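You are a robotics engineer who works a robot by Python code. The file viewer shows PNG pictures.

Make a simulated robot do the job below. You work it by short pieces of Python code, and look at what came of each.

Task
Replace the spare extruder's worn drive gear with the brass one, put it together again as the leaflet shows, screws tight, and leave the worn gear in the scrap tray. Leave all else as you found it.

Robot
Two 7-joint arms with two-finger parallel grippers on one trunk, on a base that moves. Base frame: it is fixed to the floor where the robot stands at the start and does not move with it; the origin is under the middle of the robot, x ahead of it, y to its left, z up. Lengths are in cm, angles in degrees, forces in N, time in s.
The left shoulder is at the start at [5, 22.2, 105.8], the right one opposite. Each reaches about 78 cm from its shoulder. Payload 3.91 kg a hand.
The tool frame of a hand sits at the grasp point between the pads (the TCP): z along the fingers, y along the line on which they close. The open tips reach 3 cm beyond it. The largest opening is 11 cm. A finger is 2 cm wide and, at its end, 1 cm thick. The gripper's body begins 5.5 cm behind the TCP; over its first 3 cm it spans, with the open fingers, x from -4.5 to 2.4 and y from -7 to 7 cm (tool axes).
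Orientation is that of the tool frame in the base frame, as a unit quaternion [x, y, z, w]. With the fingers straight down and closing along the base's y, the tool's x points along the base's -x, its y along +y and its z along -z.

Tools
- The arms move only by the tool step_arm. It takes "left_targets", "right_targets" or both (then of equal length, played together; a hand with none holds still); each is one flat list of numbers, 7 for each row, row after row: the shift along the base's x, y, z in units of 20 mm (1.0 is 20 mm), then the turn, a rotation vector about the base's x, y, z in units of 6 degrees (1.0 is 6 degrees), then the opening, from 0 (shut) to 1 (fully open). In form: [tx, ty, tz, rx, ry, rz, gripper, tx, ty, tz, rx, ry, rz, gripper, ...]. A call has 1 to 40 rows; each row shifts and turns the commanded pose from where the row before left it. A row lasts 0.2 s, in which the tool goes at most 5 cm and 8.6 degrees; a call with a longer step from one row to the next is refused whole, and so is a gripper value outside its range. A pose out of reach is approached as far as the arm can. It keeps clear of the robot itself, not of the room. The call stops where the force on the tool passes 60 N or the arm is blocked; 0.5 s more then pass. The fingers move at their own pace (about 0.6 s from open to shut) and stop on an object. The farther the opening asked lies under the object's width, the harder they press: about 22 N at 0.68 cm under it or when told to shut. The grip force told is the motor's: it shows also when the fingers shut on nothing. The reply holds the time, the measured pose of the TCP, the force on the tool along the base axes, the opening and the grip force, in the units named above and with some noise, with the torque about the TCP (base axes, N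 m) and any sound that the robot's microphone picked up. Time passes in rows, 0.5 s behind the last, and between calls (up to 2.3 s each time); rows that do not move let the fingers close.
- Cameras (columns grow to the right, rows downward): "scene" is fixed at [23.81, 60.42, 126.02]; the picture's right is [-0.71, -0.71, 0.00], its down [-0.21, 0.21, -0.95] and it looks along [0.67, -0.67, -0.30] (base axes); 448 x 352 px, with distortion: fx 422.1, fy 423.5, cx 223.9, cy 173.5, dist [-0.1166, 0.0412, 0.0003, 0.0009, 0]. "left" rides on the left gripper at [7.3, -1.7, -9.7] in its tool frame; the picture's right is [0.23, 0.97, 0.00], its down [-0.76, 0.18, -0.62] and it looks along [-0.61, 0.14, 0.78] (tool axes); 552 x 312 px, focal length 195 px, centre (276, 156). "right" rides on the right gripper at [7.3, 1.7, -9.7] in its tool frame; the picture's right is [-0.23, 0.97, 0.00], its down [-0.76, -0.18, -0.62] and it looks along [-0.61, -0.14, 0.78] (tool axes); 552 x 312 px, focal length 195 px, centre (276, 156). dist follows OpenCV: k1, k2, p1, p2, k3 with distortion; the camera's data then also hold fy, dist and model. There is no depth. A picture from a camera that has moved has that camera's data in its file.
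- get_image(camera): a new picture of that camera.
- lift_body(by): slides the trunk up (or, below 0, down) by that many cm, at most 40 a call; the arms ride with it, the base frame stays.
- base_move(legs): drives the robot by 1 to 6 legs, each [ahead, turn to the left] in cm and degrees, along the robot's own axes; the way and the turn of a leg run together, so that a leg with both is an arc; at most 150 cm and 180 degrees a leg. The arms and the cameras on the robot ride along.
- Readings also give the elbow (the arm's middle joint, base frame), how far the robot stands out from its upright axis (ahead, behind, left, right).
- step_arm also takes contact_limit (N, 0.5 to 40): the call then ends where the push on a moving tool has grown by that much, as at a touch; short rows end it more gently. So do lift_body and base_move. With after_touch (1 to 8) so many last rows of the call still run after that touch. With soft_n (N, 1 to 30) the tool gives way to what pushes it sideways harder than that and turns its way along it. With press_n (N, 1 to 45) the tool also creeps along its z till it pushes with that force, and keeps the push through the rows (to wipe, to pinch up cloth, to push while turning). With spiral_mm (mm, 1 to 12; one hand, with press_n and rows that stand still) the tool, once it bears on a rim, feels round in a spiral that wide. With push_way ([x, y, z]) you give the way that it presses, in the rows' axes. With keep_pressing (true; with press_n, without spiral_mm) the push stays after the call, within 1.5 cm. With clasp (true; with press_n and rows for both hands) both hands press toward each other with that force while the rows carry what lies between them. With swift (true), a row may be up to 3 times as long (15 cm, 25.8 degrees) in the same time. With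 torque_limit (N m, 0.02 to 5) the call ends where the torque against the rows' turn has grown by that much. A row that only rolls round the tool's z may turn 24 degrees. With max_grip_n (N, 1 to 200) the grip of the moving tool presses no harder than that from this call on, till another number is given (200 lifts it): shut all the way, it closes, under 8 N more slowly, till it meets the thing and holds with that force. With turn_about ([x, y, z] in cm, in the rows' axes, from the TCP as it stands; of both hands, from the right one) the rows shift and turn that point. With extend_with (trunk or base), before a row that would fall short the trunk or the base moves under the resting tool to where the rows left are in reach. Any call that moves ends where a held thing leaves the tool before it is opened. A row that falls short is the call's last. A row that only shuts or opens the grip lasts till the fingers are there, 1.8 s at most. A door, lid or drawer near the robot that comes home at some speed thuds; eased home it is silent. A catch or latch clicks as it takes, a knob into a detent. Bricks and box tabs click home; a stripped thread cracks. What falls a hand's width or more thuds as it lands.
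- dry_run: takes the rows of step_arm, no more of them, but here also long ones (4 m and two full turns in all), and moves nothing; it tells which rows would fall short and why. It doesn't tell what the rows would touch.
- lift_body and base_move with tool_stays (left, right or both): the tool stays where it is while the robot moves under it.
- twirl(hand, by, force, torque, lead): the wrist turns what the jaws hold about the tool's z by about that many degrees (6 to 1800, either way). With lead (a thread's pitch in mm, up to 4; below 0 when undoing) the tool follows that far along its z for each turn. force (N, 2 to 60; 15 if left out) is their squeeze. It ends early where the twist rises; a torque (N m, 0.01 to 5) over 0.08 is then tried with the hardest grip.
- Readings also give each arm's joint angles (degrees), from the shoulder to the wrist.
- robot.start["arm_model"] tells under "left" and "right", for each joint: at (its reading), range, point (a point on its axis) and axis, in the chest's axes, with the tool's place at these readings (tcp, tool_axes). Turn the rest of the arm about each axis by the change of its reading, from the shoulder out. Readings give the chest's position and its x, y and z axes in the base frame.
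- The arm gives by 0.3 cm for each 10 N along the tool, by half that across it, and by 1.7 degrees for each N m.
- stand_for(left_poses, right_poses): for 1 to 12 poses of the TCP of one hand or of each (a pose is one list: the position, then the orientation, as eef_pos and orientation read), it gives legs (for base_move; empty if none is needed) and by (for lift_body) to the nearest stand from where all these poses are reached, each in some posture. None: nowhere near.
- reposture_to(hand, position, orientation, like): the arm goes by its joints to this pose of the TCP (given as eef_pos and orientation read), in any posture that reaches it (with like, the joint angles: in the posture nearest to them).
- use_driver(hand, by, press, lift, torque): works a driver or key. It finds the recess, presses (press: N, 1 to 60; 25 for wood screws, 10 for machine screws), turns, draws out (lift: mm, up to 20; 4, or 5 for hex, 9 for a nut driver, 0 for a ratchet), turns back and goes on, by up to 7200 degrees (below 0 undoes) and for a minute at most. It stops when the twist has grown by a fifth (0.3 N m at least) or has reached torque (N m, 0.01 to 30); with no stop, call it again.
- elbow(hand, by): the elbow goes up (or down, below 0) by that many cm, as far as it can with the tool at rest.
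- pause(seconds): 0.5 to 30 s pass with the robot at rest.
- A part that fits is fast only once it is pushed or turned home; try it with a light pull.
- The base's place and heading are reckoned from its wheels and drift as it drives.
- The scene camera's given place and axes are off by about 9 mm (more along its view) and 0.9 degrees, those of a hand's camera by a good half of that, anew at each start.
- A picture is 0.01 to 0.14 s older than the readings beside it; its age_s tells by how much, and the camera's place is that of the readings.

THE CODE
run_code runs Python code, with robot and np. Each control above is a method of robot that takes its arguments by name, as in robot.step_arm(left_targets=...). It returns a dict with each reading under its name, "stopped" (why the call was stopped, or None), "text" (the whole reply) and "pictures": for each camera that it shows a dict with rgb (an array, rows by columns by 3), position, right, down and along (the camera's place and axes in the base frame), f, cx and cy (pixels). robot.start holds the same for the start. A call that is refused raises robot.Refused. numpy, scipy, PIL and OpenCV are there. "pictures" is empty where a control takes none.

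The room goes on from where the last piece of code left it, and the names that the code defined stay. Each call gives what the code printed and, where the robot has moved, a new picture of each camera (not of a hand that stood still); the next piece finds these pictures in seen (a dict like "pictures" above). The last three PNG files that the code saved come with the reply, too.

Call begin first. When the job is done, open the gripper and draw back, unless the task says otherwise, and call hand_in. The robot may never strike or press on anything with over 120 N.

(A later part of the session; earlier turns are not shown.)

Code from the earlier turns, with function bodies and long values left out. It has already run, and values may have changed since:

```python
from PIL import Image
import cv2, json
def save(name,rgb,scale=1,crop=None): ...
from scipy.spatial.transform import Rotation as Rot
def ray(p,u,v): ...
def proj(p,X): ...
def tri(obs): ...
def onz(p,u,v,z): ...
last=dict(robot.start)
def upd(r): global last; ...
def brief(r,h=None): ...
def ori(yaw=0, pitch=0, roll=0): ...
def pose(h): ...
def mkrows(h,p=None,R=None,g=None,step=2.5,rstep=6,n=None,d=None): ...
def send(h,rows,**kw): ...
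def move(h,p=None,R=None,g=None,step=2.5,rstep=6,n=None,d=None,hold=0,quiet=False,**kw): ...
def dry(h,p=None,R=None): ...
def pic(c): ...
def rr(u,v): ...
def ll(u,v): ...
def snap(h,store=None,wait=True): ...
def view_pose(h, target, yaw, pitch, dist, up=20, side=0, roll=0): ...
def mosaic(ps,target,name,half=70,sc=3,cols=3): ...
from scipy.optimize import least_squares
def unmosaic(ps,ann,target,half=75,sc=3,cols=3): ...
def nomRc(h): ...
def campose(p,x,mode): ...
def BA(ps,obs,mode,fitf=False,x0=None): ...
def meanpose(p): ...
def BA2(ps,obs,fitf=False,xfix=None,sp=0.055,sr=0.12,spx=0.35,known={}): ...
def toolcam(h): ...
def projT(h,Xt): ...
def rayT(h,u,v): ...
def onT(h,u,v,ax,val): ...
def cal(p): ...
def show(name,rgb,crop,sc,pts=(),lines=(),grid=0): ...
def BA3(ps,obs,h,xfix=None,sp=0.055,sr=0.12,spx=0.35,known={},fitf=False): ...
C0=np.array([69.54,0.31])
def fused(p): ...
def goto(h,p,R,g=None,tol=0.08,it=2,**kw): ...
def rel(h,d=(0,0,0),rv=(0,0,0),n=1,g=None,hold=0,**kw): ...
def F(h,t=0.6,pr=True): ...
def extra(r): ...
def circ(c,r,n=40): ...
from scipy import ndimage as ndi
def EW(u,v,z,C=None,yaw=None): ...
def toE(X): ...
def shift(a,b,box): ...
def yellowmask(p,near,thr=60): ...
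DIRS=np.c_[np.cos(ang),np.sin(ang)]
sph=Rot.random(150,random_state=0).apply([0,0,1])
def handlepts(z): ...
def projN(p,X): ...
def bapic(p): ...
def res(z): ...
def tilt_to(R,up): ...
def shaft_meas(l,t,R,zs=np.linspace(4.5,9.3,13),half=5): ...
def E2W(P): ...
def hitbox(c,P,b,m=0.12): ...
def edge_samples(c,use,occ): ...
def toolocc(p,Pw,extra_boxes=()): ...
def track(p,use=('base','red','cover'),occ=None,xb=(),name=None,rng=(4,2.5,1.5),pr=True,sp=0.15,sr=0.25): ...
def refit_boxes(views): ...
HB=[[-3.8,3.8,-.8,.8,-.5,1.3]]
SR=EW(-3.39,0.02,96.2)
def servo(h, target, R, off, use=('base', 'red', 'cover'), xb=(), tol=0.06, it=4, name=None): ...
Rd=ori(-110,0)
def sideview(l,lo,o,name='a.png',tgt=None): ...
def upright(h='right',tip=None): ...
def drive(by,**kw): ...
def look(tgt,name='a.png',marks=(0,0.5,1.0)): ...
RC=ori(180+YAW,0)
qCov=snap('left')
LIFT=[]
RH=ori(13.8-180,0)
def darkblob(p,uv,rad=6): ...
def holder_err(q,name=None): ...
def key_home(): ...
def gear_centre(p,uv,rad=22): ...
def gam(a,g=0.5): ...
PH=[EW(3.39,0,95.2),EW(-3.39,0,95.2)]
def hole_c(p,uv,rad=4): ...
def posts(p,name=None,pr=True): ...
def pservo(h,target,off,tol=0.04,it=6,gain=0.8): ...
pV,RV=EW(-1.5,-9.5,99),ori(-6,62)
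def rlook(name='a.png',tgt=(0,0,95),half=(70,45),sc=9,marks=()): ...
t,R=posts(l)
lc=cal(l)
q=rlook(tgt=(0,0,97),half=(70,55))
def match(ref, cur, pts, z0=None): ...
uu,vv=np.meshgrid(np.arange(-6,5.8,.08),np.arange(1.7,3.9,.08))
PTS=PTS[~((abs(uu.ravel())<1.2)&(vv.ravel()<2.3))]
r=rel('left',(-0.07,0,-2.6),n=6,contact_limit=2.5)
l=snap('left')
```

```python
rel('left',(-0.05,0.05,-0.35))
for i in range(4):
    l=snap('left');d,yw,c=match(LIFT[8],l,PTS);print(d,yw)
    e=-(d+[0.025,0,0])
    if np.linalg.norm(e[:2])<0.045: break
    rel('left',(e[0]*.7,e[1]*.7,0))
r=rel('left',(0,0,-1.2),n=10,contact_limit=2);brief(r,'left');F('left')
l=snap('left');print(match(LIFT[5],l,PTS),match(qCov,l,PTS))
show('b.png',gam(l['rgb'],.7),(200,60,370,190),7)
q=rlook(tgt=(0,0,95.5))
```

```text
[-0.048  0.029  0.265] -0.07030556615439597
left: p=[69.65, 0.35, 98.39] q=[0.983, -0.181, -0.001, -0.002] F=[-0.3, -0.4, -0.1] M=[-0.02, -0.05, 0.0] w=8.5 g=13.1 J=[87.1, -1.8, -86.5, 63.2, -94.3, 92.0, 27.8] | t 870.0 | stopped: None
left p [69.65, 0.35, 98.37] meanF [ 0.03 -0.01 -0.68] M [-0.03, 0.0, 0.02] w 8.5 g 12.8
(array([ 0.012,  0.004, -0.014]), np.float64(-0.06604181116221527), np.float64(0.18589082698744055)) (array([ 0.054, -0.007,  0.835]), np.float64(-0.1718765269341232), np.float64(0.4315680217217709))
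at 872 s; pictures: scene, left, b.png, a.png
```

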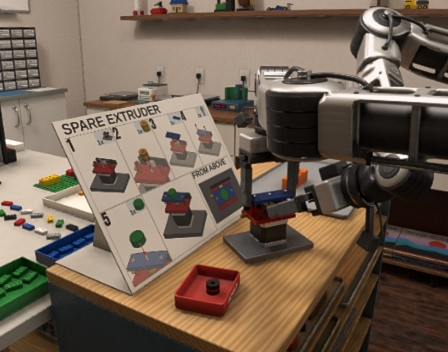

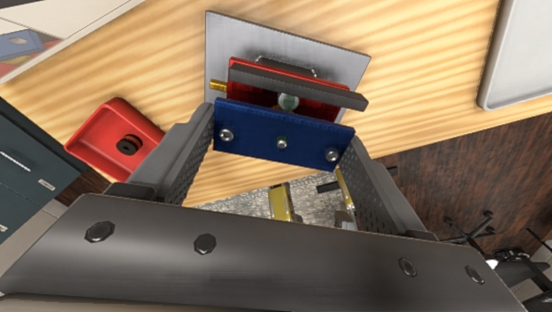

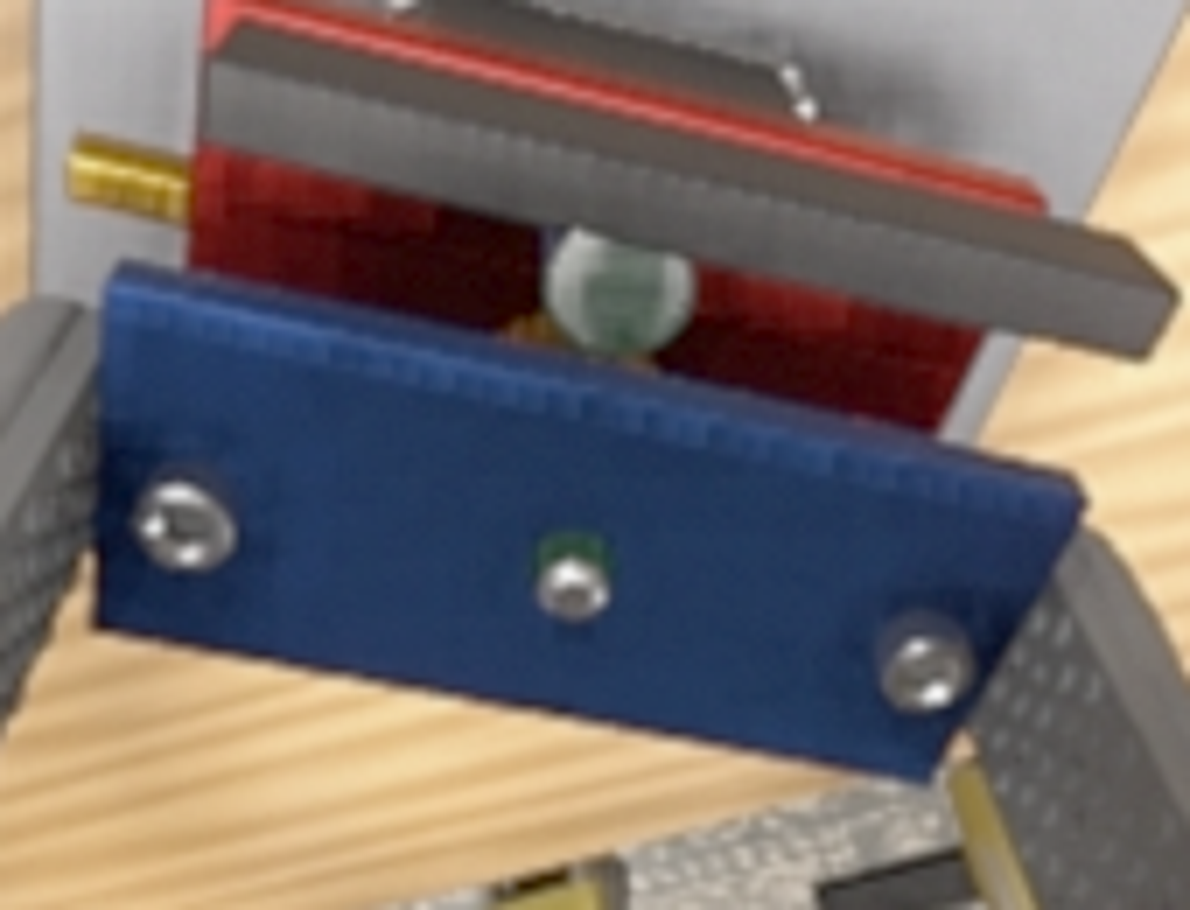

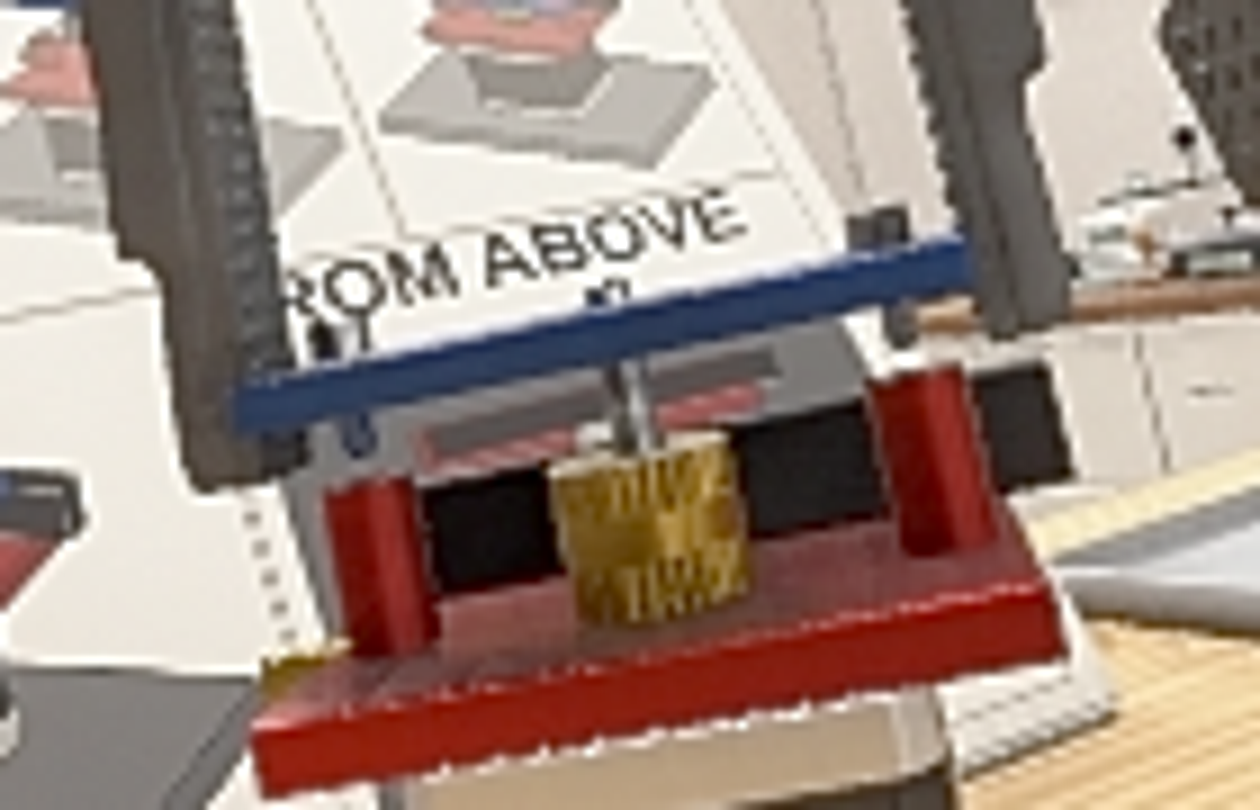

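```python
rel('left',(-0.02,0,-0.2))
for i in range(6):
    l=snap('left');d,yw,c=match(qCov,l,PTS);print(d,yw,last['left_mean force'])
    if d[2]<0.03: break
    e=-d[:2]*0.5 if np.linalg.norm(d[:2])>0.05 else np.zeros(2)
    r=rel('left',(e[0],e[1],-0.2),n=2,contact_limit=2)
    if r['stopped']: print('touch');break
l=snap('left');print(match(qCov,l,PTS));F('left')
A=show('b.png',gam(l['rgb'],.7),(205,90,365,180),8);B=show('b.png',gam(qCov['rgb'],.7),(205,90,365,180),8)
M=Image.new('RGB',(1280,1440));M.paste(A,(0,0));M.paste(B,(0,720));M.save('b.png')
q=rlook(tgt=(0,0,95.5))
```

```text
[-0.011  0.066  0.624] -0.15893127746515212 [0.21, 0.22, -0.66]
[ 0.059 -0.02   0.475] -0.11087906573854081 [0.15, -0.17, -1.02]
[-0.013  0.072  0.263] -0.11283896375811026 [-0.32, -0.32, -0.56]
[-0.042  0.053  0.047] -0.09227289217915287 [-0.04, 0.21, -0.29]
touch
(array([-0.015,  0.025,  0.015]), np.float64(-0.07486733707606065), np.float64(0.20315484463871628))
left p [69.52, 0.44, 97.51] meanF [-0.24  0.02  0.43] M [0.01, 0.03, 0.02] w 8.5 g 13.3
at 879 s; pictures: scene, left, b.png, a.png
```

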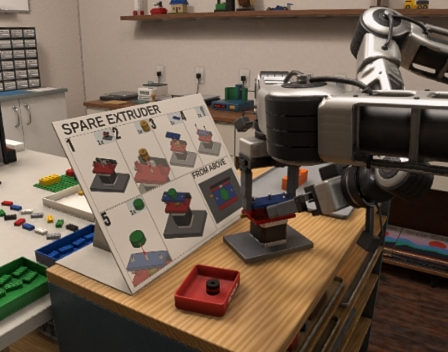

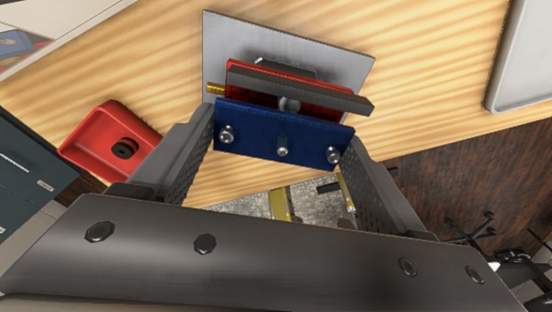

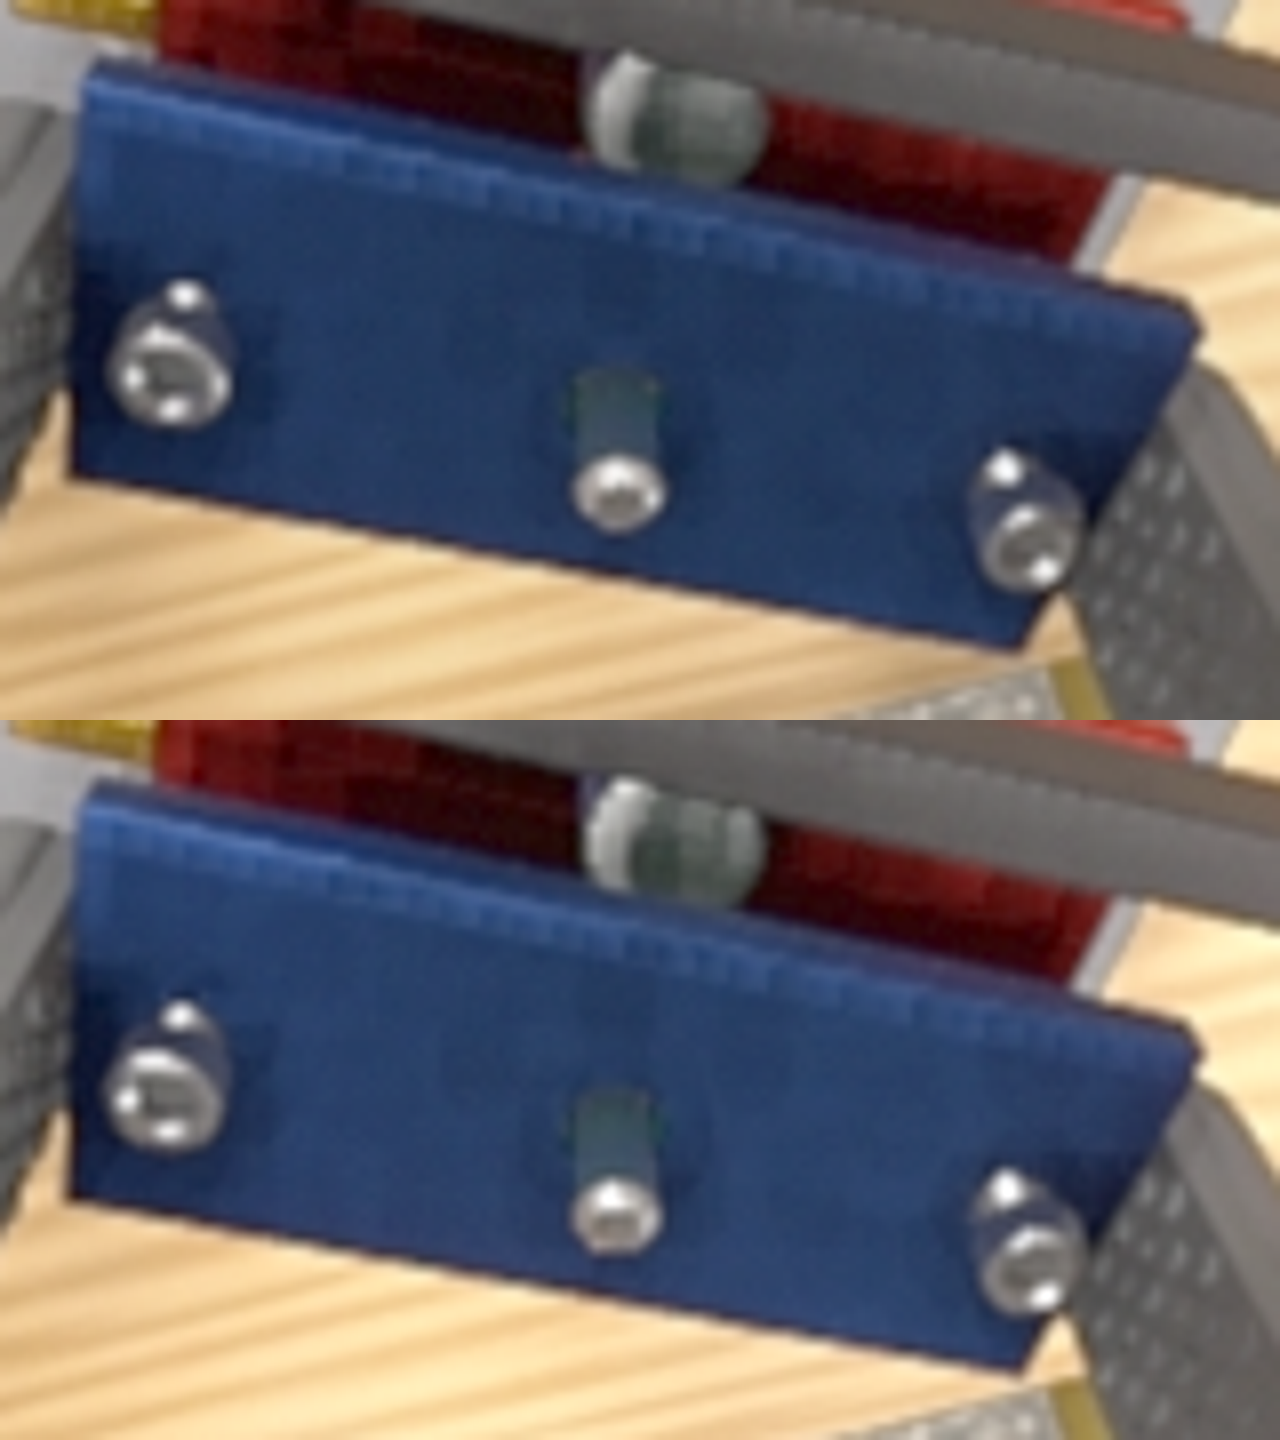

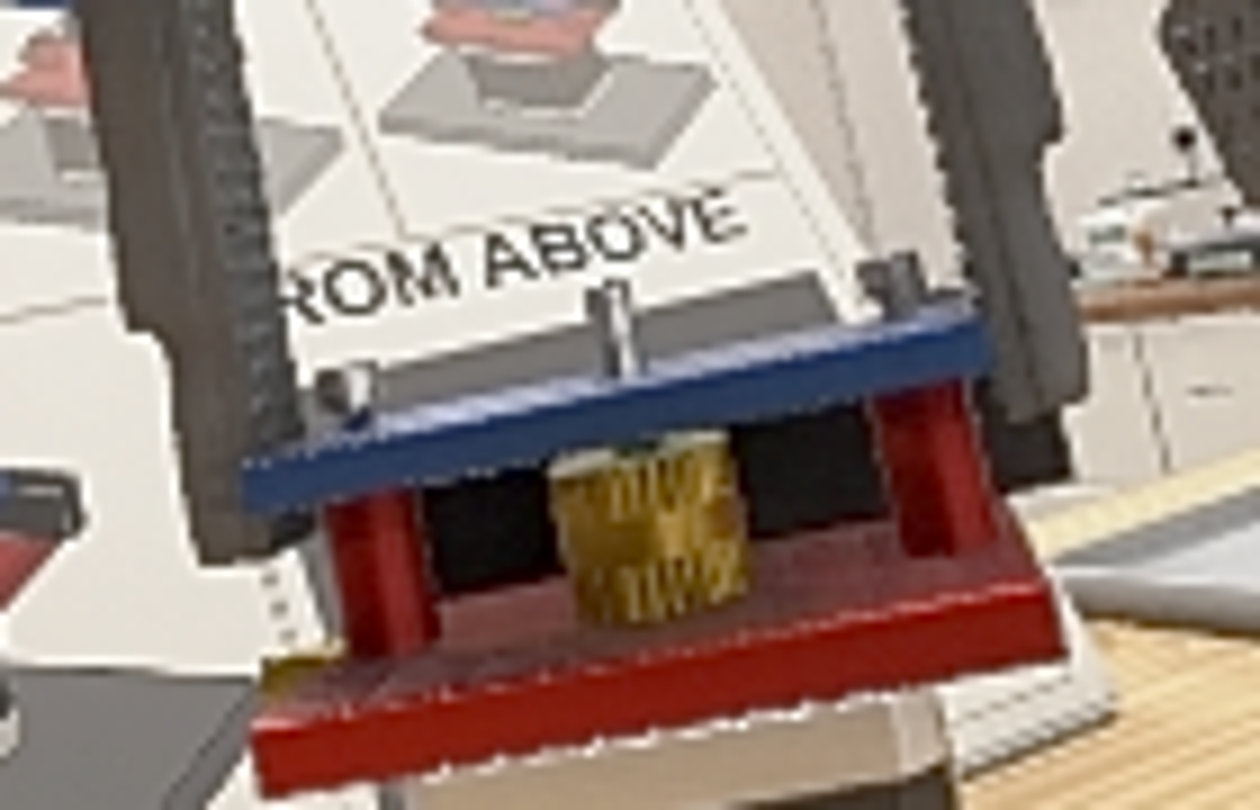

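```python
r=rel('left',g=9.8/11,hold=3);extra(r)
r=rel('left',(0,0,6),n=8,contact_limit=3);brief(r,'left')
l=snap('left');o=track(l,name='b.png')
qSideLoose=rlook('c.png',tgt=(0,0,95.5))
move('right',[59,-6,106],ori(-10,35),quiet=True)
move('right',[70,-26,108],ori(-15,5),quiet=True)
CK2=[]
move('right',[80,-26,104],ori(-30,8),quiet=True);snap('right',CK2)
move('right',[86,-33,103],ori(-100,0),quiet=True,rstep=8);snap('right',CK2)
move('right',[86.4,-32.2,102.5],RH,rstep=8,g=4/11);snap('right',CK2)
mosaic([cal(p) for p in CK2],[86.4,-32.2,93.5],'a.png',half=50,sc=6,cols=2)
```

```text
>> left joints allow a turn about the tool's z of: [200.0, -140.0]
left: p=[69.78, 0.5, 103.57] q=[0.983, -0.181, -0.001, 0.001] F=[0.0, 0.2, 0.4] M=[0.01, 0.01, -0.01] w=9.84 g=0.0 J=[92.0, -2.1, -83.5, 62.1, -91.0, 96.7, 27.3] | t 883.2 | stopped: None
track n 174 med 0.15 tcp [ 69.647   0.366 103.571] d [ 0.007 -0.067 -0.018] rot [-0.236 -0.166  0.157]
right: p=[86.38, -32.41, 102.46] q=[0.993, 0.119, 0.001, 0.001] F=[0.8, 0.3, -0.1] M=[0.04, 0.04, -0.02] w=4.02 g=0.1 J=[104.5, 45.1, -113.3, 51.8, -74.1, 86.2, 6.5] | t 895.3 | stopped: None
at 896 s; pictures: scene, right, left, b.png, c.png, a.png
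```

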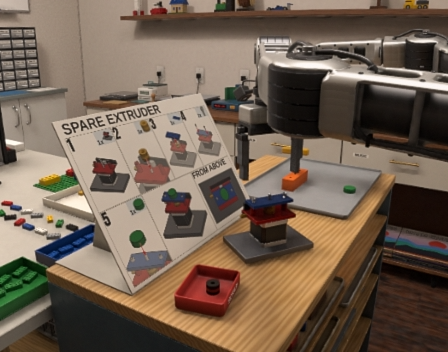

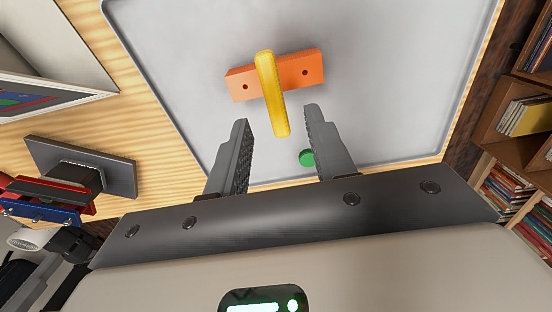

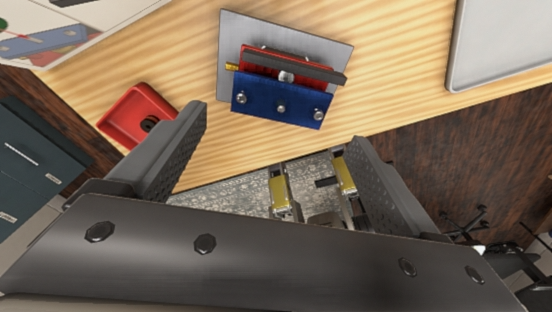

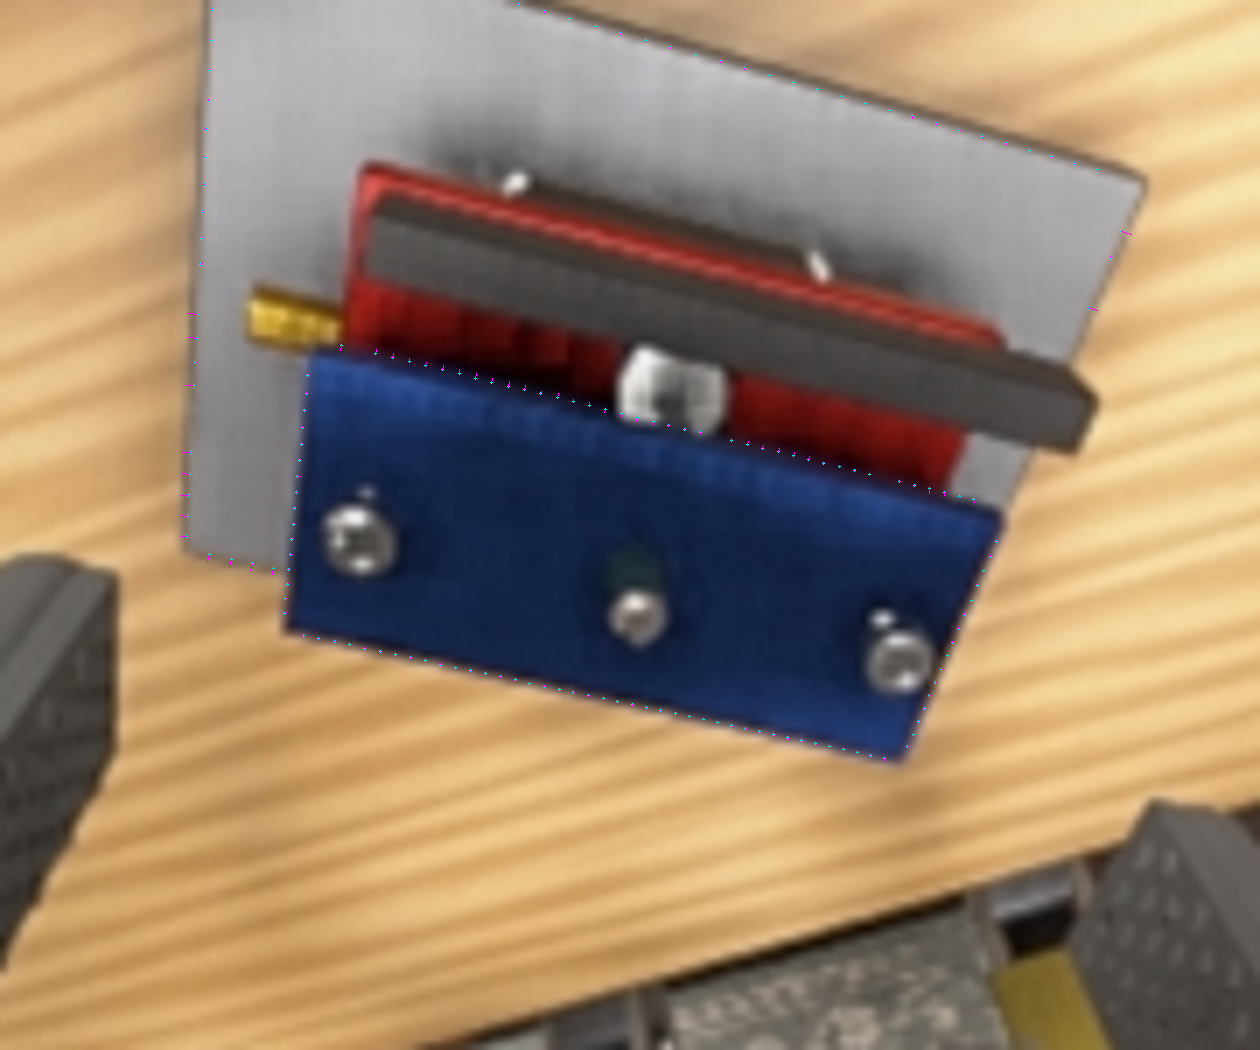

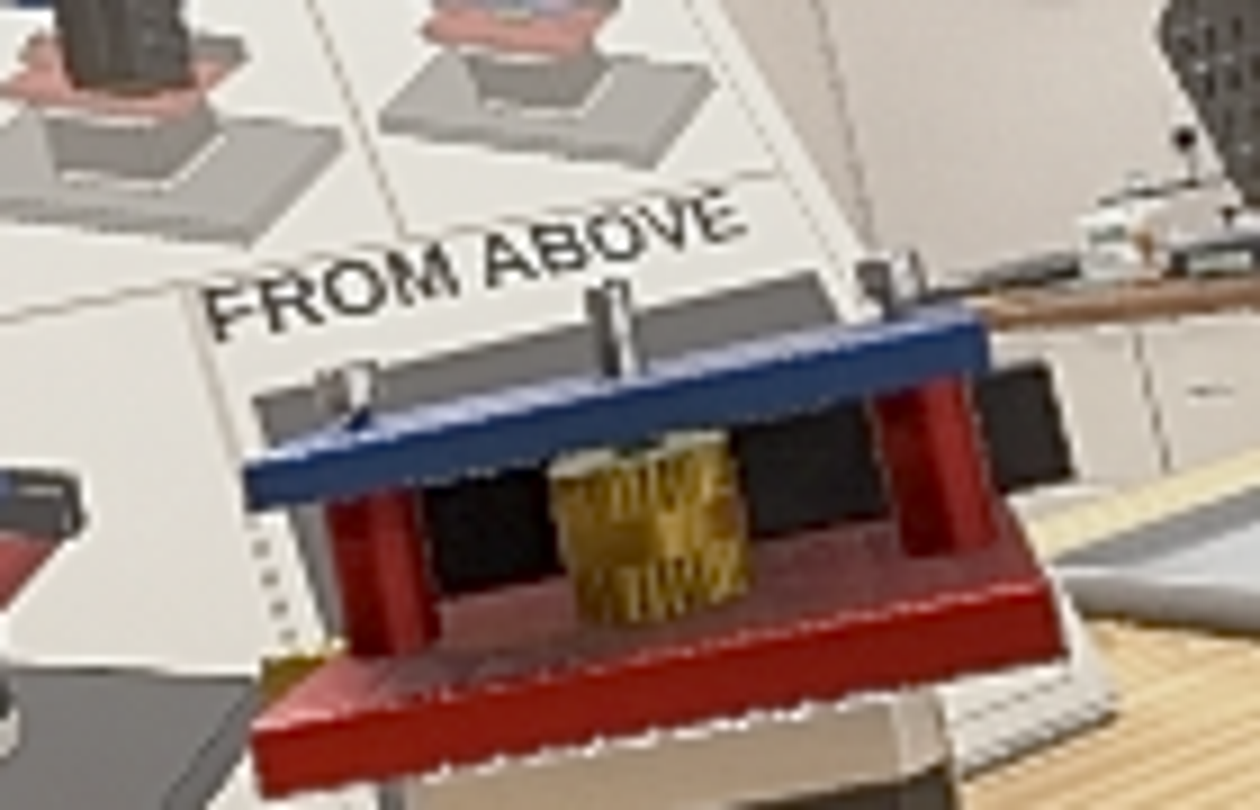

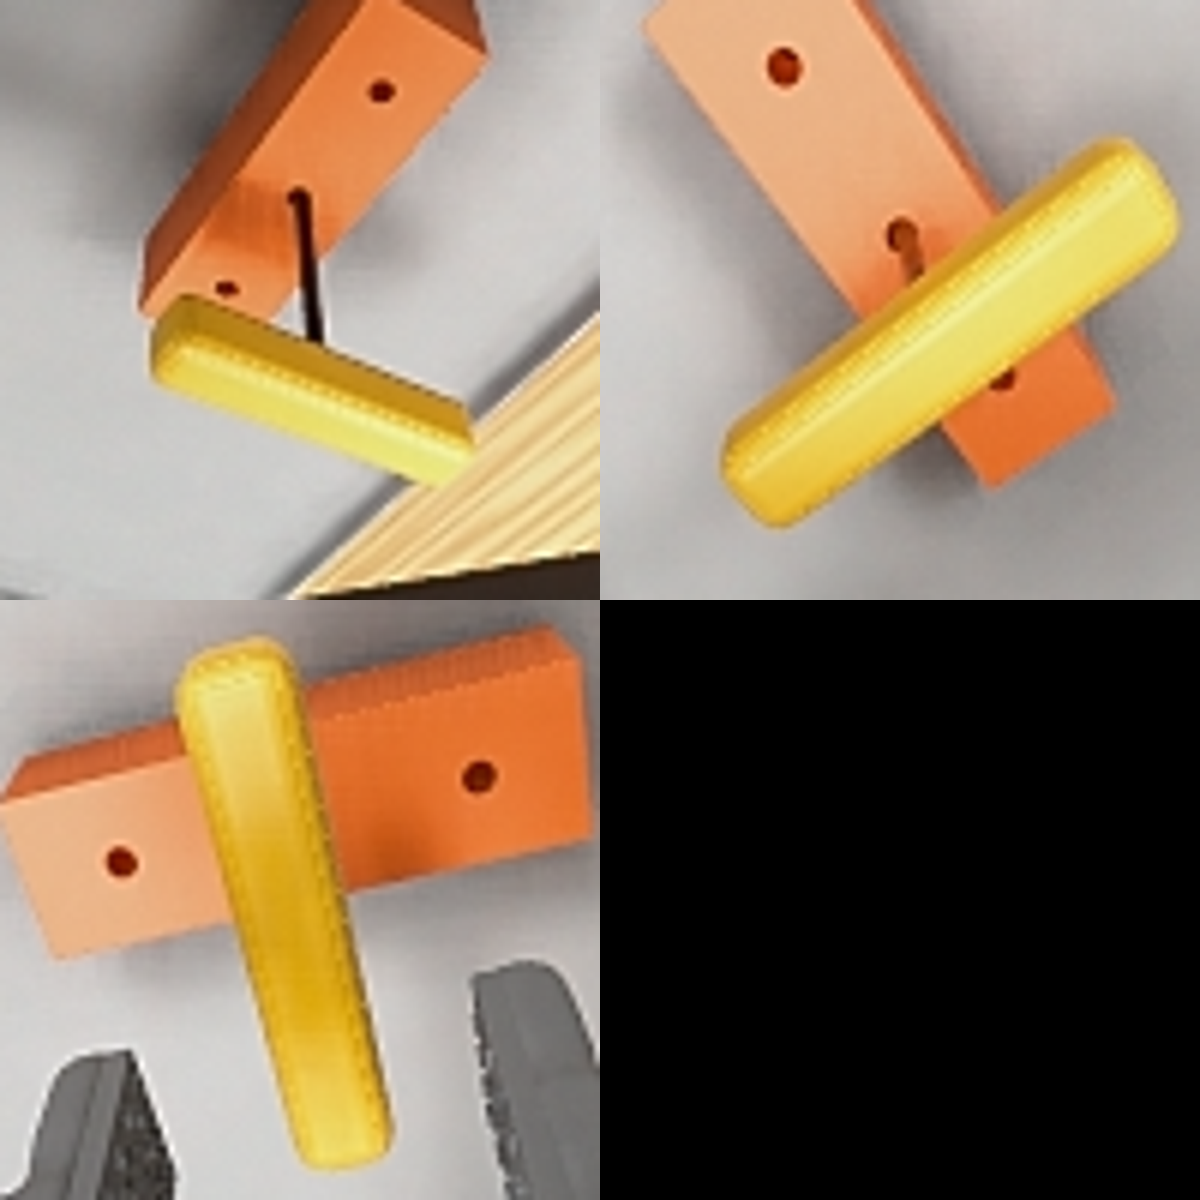

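```python
def handle_fit(views,c0=(86.6,-32.1,96.1)):
    VV=[cal(p) for p in views];sup=[]
    def mk(z):
        up=np.array([z[0]-86.46,z[1]+32.18,z[2]-88.1]);up/=np.linalg.norm(up)
        R=Rot.align_vectors([up],[[0,0,1]])[0]*Rot.from_euler('z',z[3],degrees=True)
        L,W,H,rr_=z[4:8];cs=np.array([[a*(L/2-rr_),b*(W/2-rr_),d*(H/2-rr_)] for a in(-1,1) for b in(-1,1) for d in(-1,1)])
        return z[:3]+R.apply((cs[:,None]+rr_*sph[None]).reshape(-1,3)),up
    z=np.r_[c0,13.8,7.5,1.55,1.55,.4]
    for p in VV:
        im=cv2.resize(p['rgb'],None,fx=4,fy=4,interpolation=cv2.INTER_CUBIC);hsv=cv2.cvtColor(im,cv2.COLOR_RGB2HSV)
        m=(hsv[...,0]>=19)&(hsv[...,0]<=35)&(hsv[...,1]>105)&(hsv[...,2]>50)
        hull=cv2.convexHull((projN(p,mk(z)[0])*4).astype(np.int32));reg=np.zeros(m.shape,np.uint8);cv2.fillConvexPoly(reg,hull,1)
        m=ndi.binary_opening(m&ndi.binary_dilation(reg,iterations=28),iterations=3)
        vv,uu=np.nonzero(m);sup.append(((np.c_[uu+.5,vv+.5]/4)@DIRS.T).max(0))
    f=lambda z:np.r_[np.concatenate([(projN(p,mk(z)[0])@DIRS.T).max(0)-s_ for p,s_ in zip(VV,sup)]),(z[2]-96.05)*8]
    sol=least_squares(f,z,loss='cauchy',f_scale=.4);X,up=mk(sol.x);print(sol.x,up,np.median(abs(sol.fun)))
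    T=[]
    for p in VV:
        u,v=np.round(proj(p,[86.6,-32,93.5])).astype(int);hull=cv2.convexHull(projN(p,X).astype(np.float32))[:,0]
        T.append(show('a.png',p['rgb'],(u-50,v-50,u+50,v+50),5,[],[list(hull)+[hull[0]],[proj(p,sol.x[:3]-up*6.5),proj(p,sol.x[:3])]]))
    M=Image.new('RGB',(500*len(T),500))
    for i,t in enumerate(T): M.paste(t,(i*500,0))
    M.save('a.png');return sol.x,up
hz,kup=handle_fit(CK2)
```

```text
[ 86.939 -32.178  96.144  14.084   7.404   1.552   1.723   0.532] [0.059 0.    0.998] 0.16004277273486878
at 896 s; pictures: a.png
```

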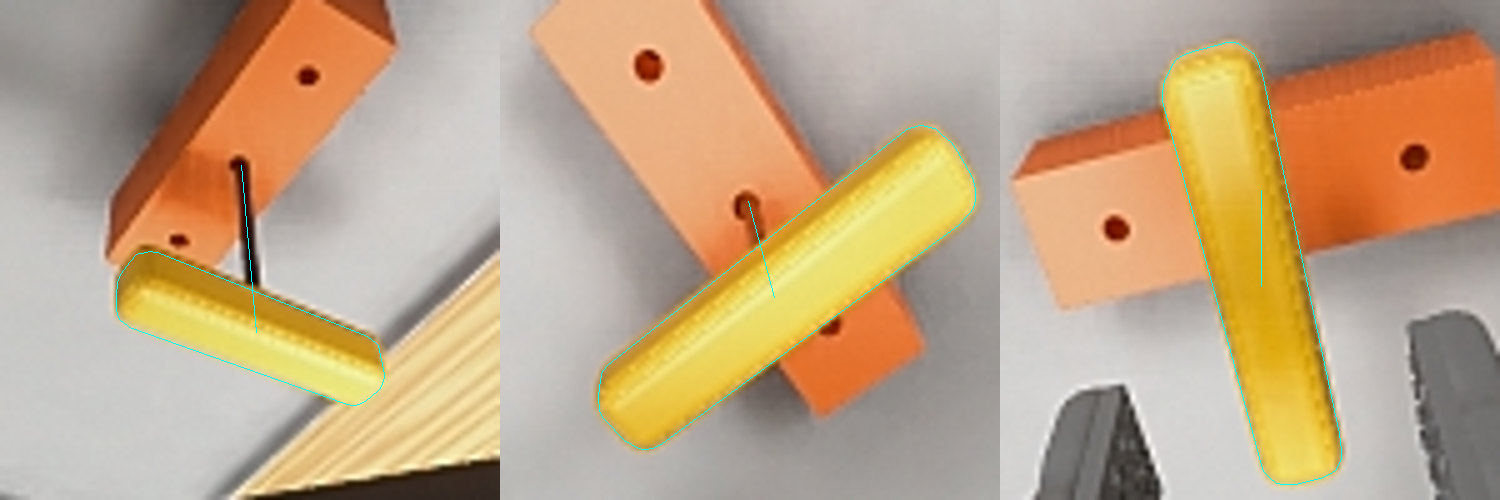

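```python
KH=hz[:3].copy();KH[2]=96.1;kax=np.array([0.056,0,1]);kax/=np.linalg.norm(kax)
RK=tilt_to(ori(14.1-180,0),kax)
q=goto('right',KH+kax*4.5,RK,it=1)
q=goto('right',KH+kax*0.5,RK,contact_limit=5,it=3,tol=0.1)
r=rel('right',g=0,hold=5,max_grip_n=200);F('right');qKey2=snap('right');print(fused(qKey2)[0])
r=rel('right',kax*4,n=8,contact_limit=6);brief(r,'right');extra(r)
r=rel('right',(0,0,9),n=5)
move('left',[64,5,107],ori(90,0),quiet=True,rstep=8,g=1)
move('left',[59,5,107],ori(10,25),quiet=True,rstep=8)
move('left',[58.5,1,102.5],ori(-2,52),contact_limit=8)
l=snap('left');lo=track(l,name='a.png')
```

```text
right at [ 87.172 -32.127 100.533] err [ 0.019 -0.05   0.06 ] [ 0.108 -0.163 -0.102] F [-0.08, -0.12, 0.24] J [100.0, 39.5, -112.7, 40.5, -71.8, 88.8, 0.8]
right at [ 86.873 -32.257  96.6  ] err [ 0.095  0.079 -0.   ] [ 0.038  0.58  -0.086] F [-0.03, -0.19, 0.27] J [96.2, 41.2, -112.6, 43.9, -72.6, 83.4, 2.3]
right p [86.93, -32.23, 96.62] meanF [0.24 0.51 0.78] M [0.03, -0.04, 0.02] w 1.54 g 22.0
[ 86.868 -32.227  96.626]
right: p=[87.19, -32.14, 100.69] q=[0.992, 0.124, -0.027, 0.001] F=[-0.1, -0.9, -0.3] M=[0.0, 0.02, -0.03] w=1.54 g=21.9 J=[100.1, 40.3, -112.0, 42.1, -73.0, 88.6, 1.7] | t 908.2 | stopped: None
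  >> right joints allow a turn about the tool's z of: [170.0, -170.0]
left: p=[58.41, 0.88, 102.36] q=[0.018, 0.898, -0.006, 0.439] F=[-0.7, -0.2, -0.9] M=[0.0, -0.01, -0.01] w=11.01 g=0.0 J=[93.7, 17.0, -101.6, 131.7, -146.0, 88.8, -78.3] | t 917.4 | stopped: None
track n 219 med 0.19 tcp [ 58.591   0.94  102.287] d [ 0.174  0.081 -0.104] rot [-0.104  0.348  0.029]
at 918 s; pictures: scene, right, left, a.png
```

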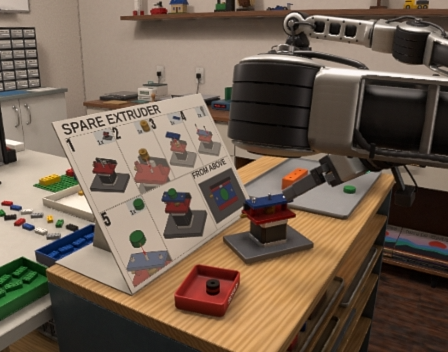

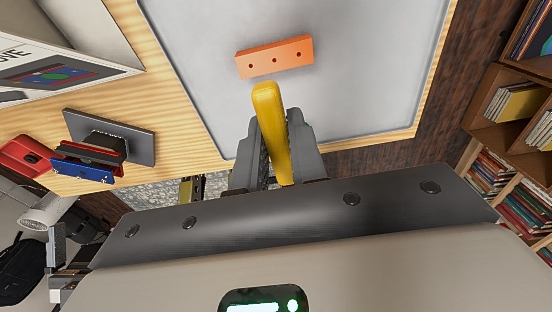

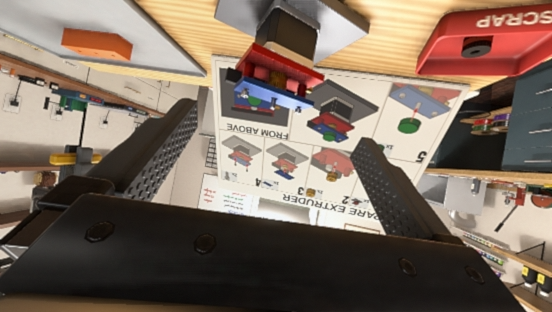

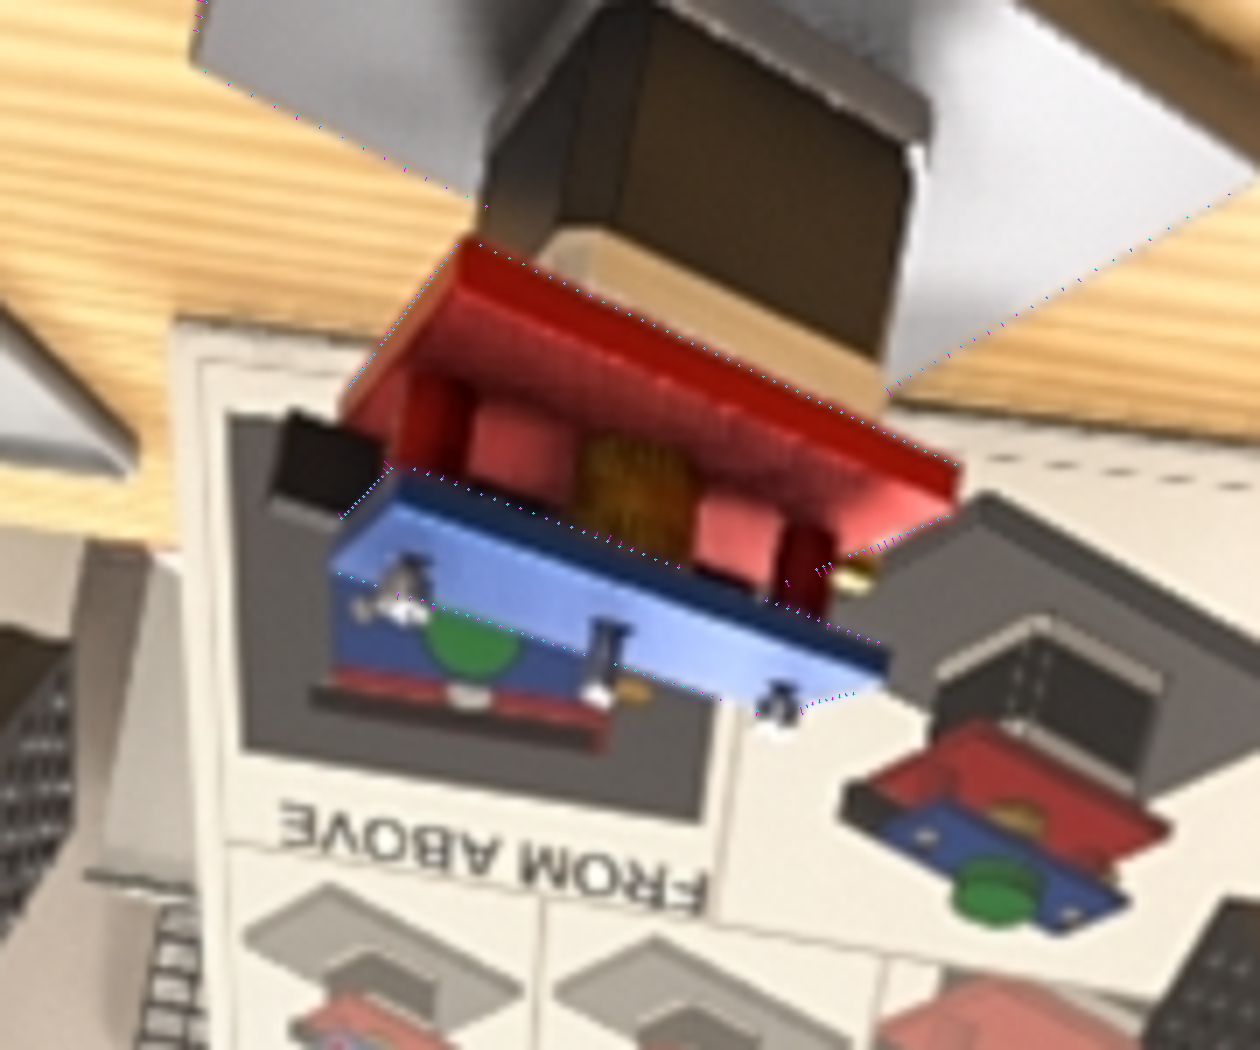

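```python
print(last['left_elbow'])
move('right',[77,-15,111],ori(-155,0),quiet=True)
def tip_cal(pos,yaws=(-200,-110,-20,25,-65,-155,-245)):
    A=[];b=[]
    for yaw in yaws:
        p0,R0=pose('right');dy=((yaw-cur_yaw[0]))
        if abs(dy)>120: move('right',pos,ori(cur_yaw[0]+dy/2,0),quiet=True,rstep=8)
        move('right',pos,ori(yaw,0),quiet=True,rstep=8);cur_yaw[0]=yaw
        q=snap('right');l=snap('left',wait=False);t,R=fused(q)
        m=shaft_meas(l,t,R,zs=np.linspace(4.5,9.0,10),half=4.5);lc=cal(l)
        print(yaw,m[:,3].round(1))
        for z,uc,v,du in m:
            P=t+R.apply([0,0,z]);J=[(proj(lc,P+R.apply(e)*.01)-proj(lc,P))/.01 for e in np.eye(3)];sl=J[2][0]/J[2][1]
            jx,jy=J[0][0]-sl*J[0][1],J[1][0]-sl*J[1][1]
            A.append([jx,jy,jx*(z-9.9),jy*(z-9.9),1,z-9.9]);b.append(du)
    A=np.array(A);b=np.array(b);s=least_squares(lambda x:A@x-b,np.zeros(6),loss='soft_l1',f_scale=.3);print('tip xy',s.x[:2],'tilt deg',np.degrees(s.x[2:4]),'bias',s.x[4:],'res',s.fun.std())
    return s.x,l,t,R
cur_yaw=[-155]
sx,l,t,R=tip_cal([70.3,2.2,109])
lc=cal(l);show('a.png',l['rgb'],(230,85,330,185),10,[proj(lc,t+R.apply([sx[0],sx[1],z])) for z in (9,9.5,10,10.5)]);
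```

```text
[45.82, 29.54, 119.12]
-200 [-0.  -0.2  0.2  0.1  0.1  0.2  0.2  0.3  0.2  0.4]
-110 [0.1 1.1 0.5 0.2 0.4 0.3 0.2 0.2 0.1 0. ]
-20 [-0.9 -0.7 -0.7 -1.  -0.8 -0.9 -1.  -1.1 -1.2 -1.4]
25 [-1.3 -1.1 -1.1 -1.5 -1.2 -1.3 -1.5 -1.5 -1.5 -1.6]
-65 [-0.2  1.2  0.1 -0.3  0.  -0.2 -0.3 -0.3 -0.3 -0.4]
-155 [-0.1  1.3 -0.  -0.1  0.3 -0.1  0.   0.   0.  -0.1]
-245 [-0.3  0.1 -0.2 -0.3  0.1 -0.2 -0.2 -0.2 -0.2 -0.2]
tip xy [ 0.013 -0.112] tilt deg [-0.317 -0.433] bias [-0.526 -0.049] res 0.31654886829817164
at 941 s; pictures: scene, right, a.png
```

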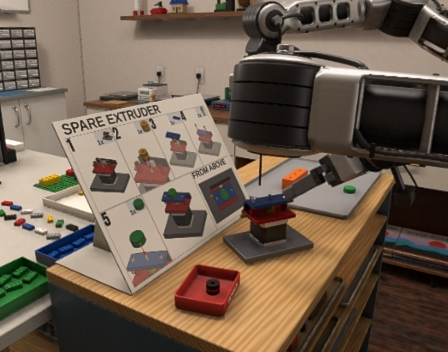

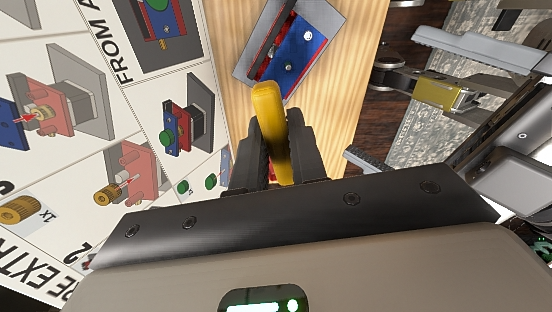

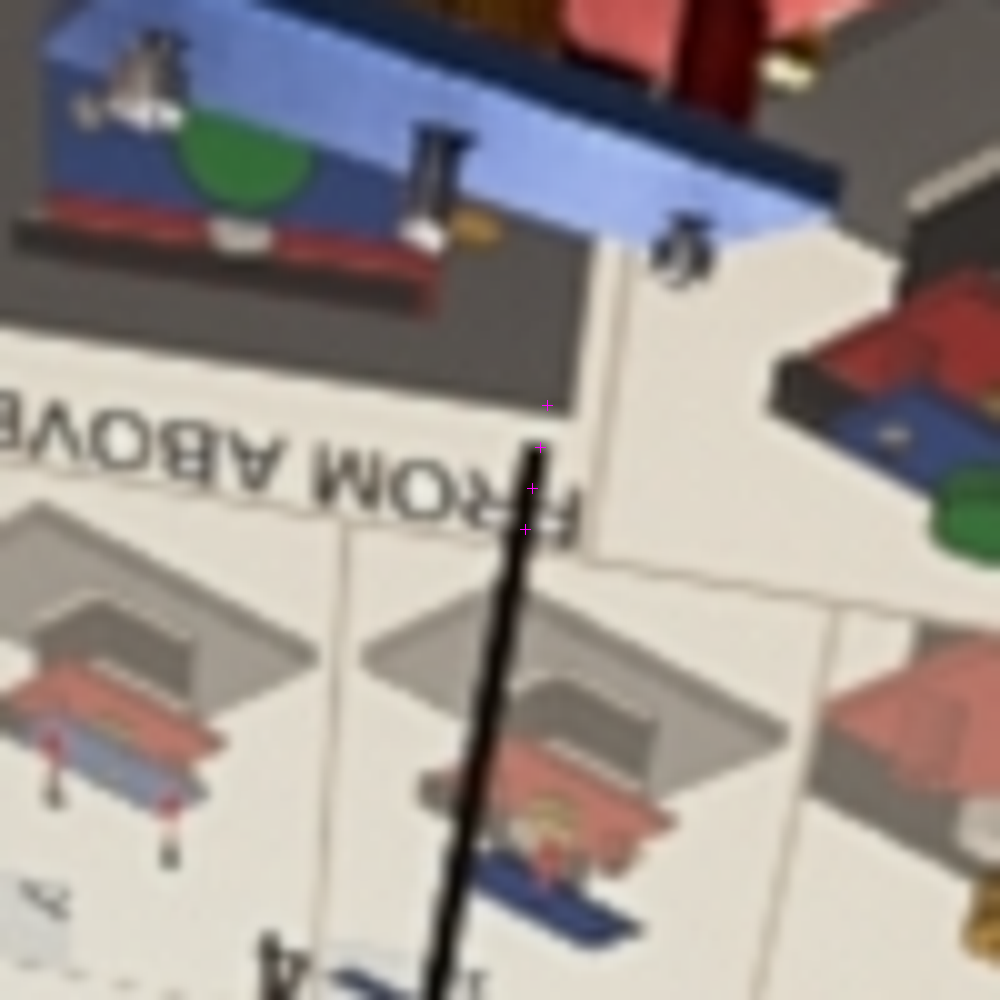

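```python
TIP=np.array([0.01,-0.11,10.05])
move('right',SR+[0,0,2.5]-Rd.apply(TIP),ori(-180,0),quiet=True,rstep=8)
move('right',SR+[0,0,1.6]-Rd.apply(TIP),Rd,quiet=True,rstep=8)
q,o=servo('right',SR+[0,0,0.9],Rd,TIP,xb=HB)
l=look(SR,'b.png')
r=drive(1200,torque=0.15)
l=look(SR)
```

```text
servo 0 err [ 0.026 -0.007 -0.681] rot [ 0.013 -0.058  0.025] vs readings [ 0.047  0.038 -0.068]
 servo 1 err [-0.014  0.    -0.26 ] rot [ 0.086 -0.16   0.068] vs readings [-0.1   -0.016 -0.064]
 servo 2 err [ 0.053 -0.085 -0.006] rot [ 0.057 -0.084  0.001] vs readings [-0.032 -0.012 -0.045]
 servo 3 err [-0.029 -0.018  0.02 ] rot [ 0.081 -0.103  0.051] vs readings [-0.001 -0.061 -0.056]
right: p=[68.32, -2.8, 106.85] q=[0.825, -0.565, -0.001, 0.001] F=[-0.3, 0.4, -0.6] M=[-0.01, 0.0, -0.03] w=1.54 g=21.8 J=[98.2, 25.9, -87.4, 89.2, -82.4, 96.3, 148.7] | t 1009.7 | stopped: None
  >> turned: 836.0
took 60.30000000000007
at 1010 s; pictures: scene, right, b.png, a.png
```

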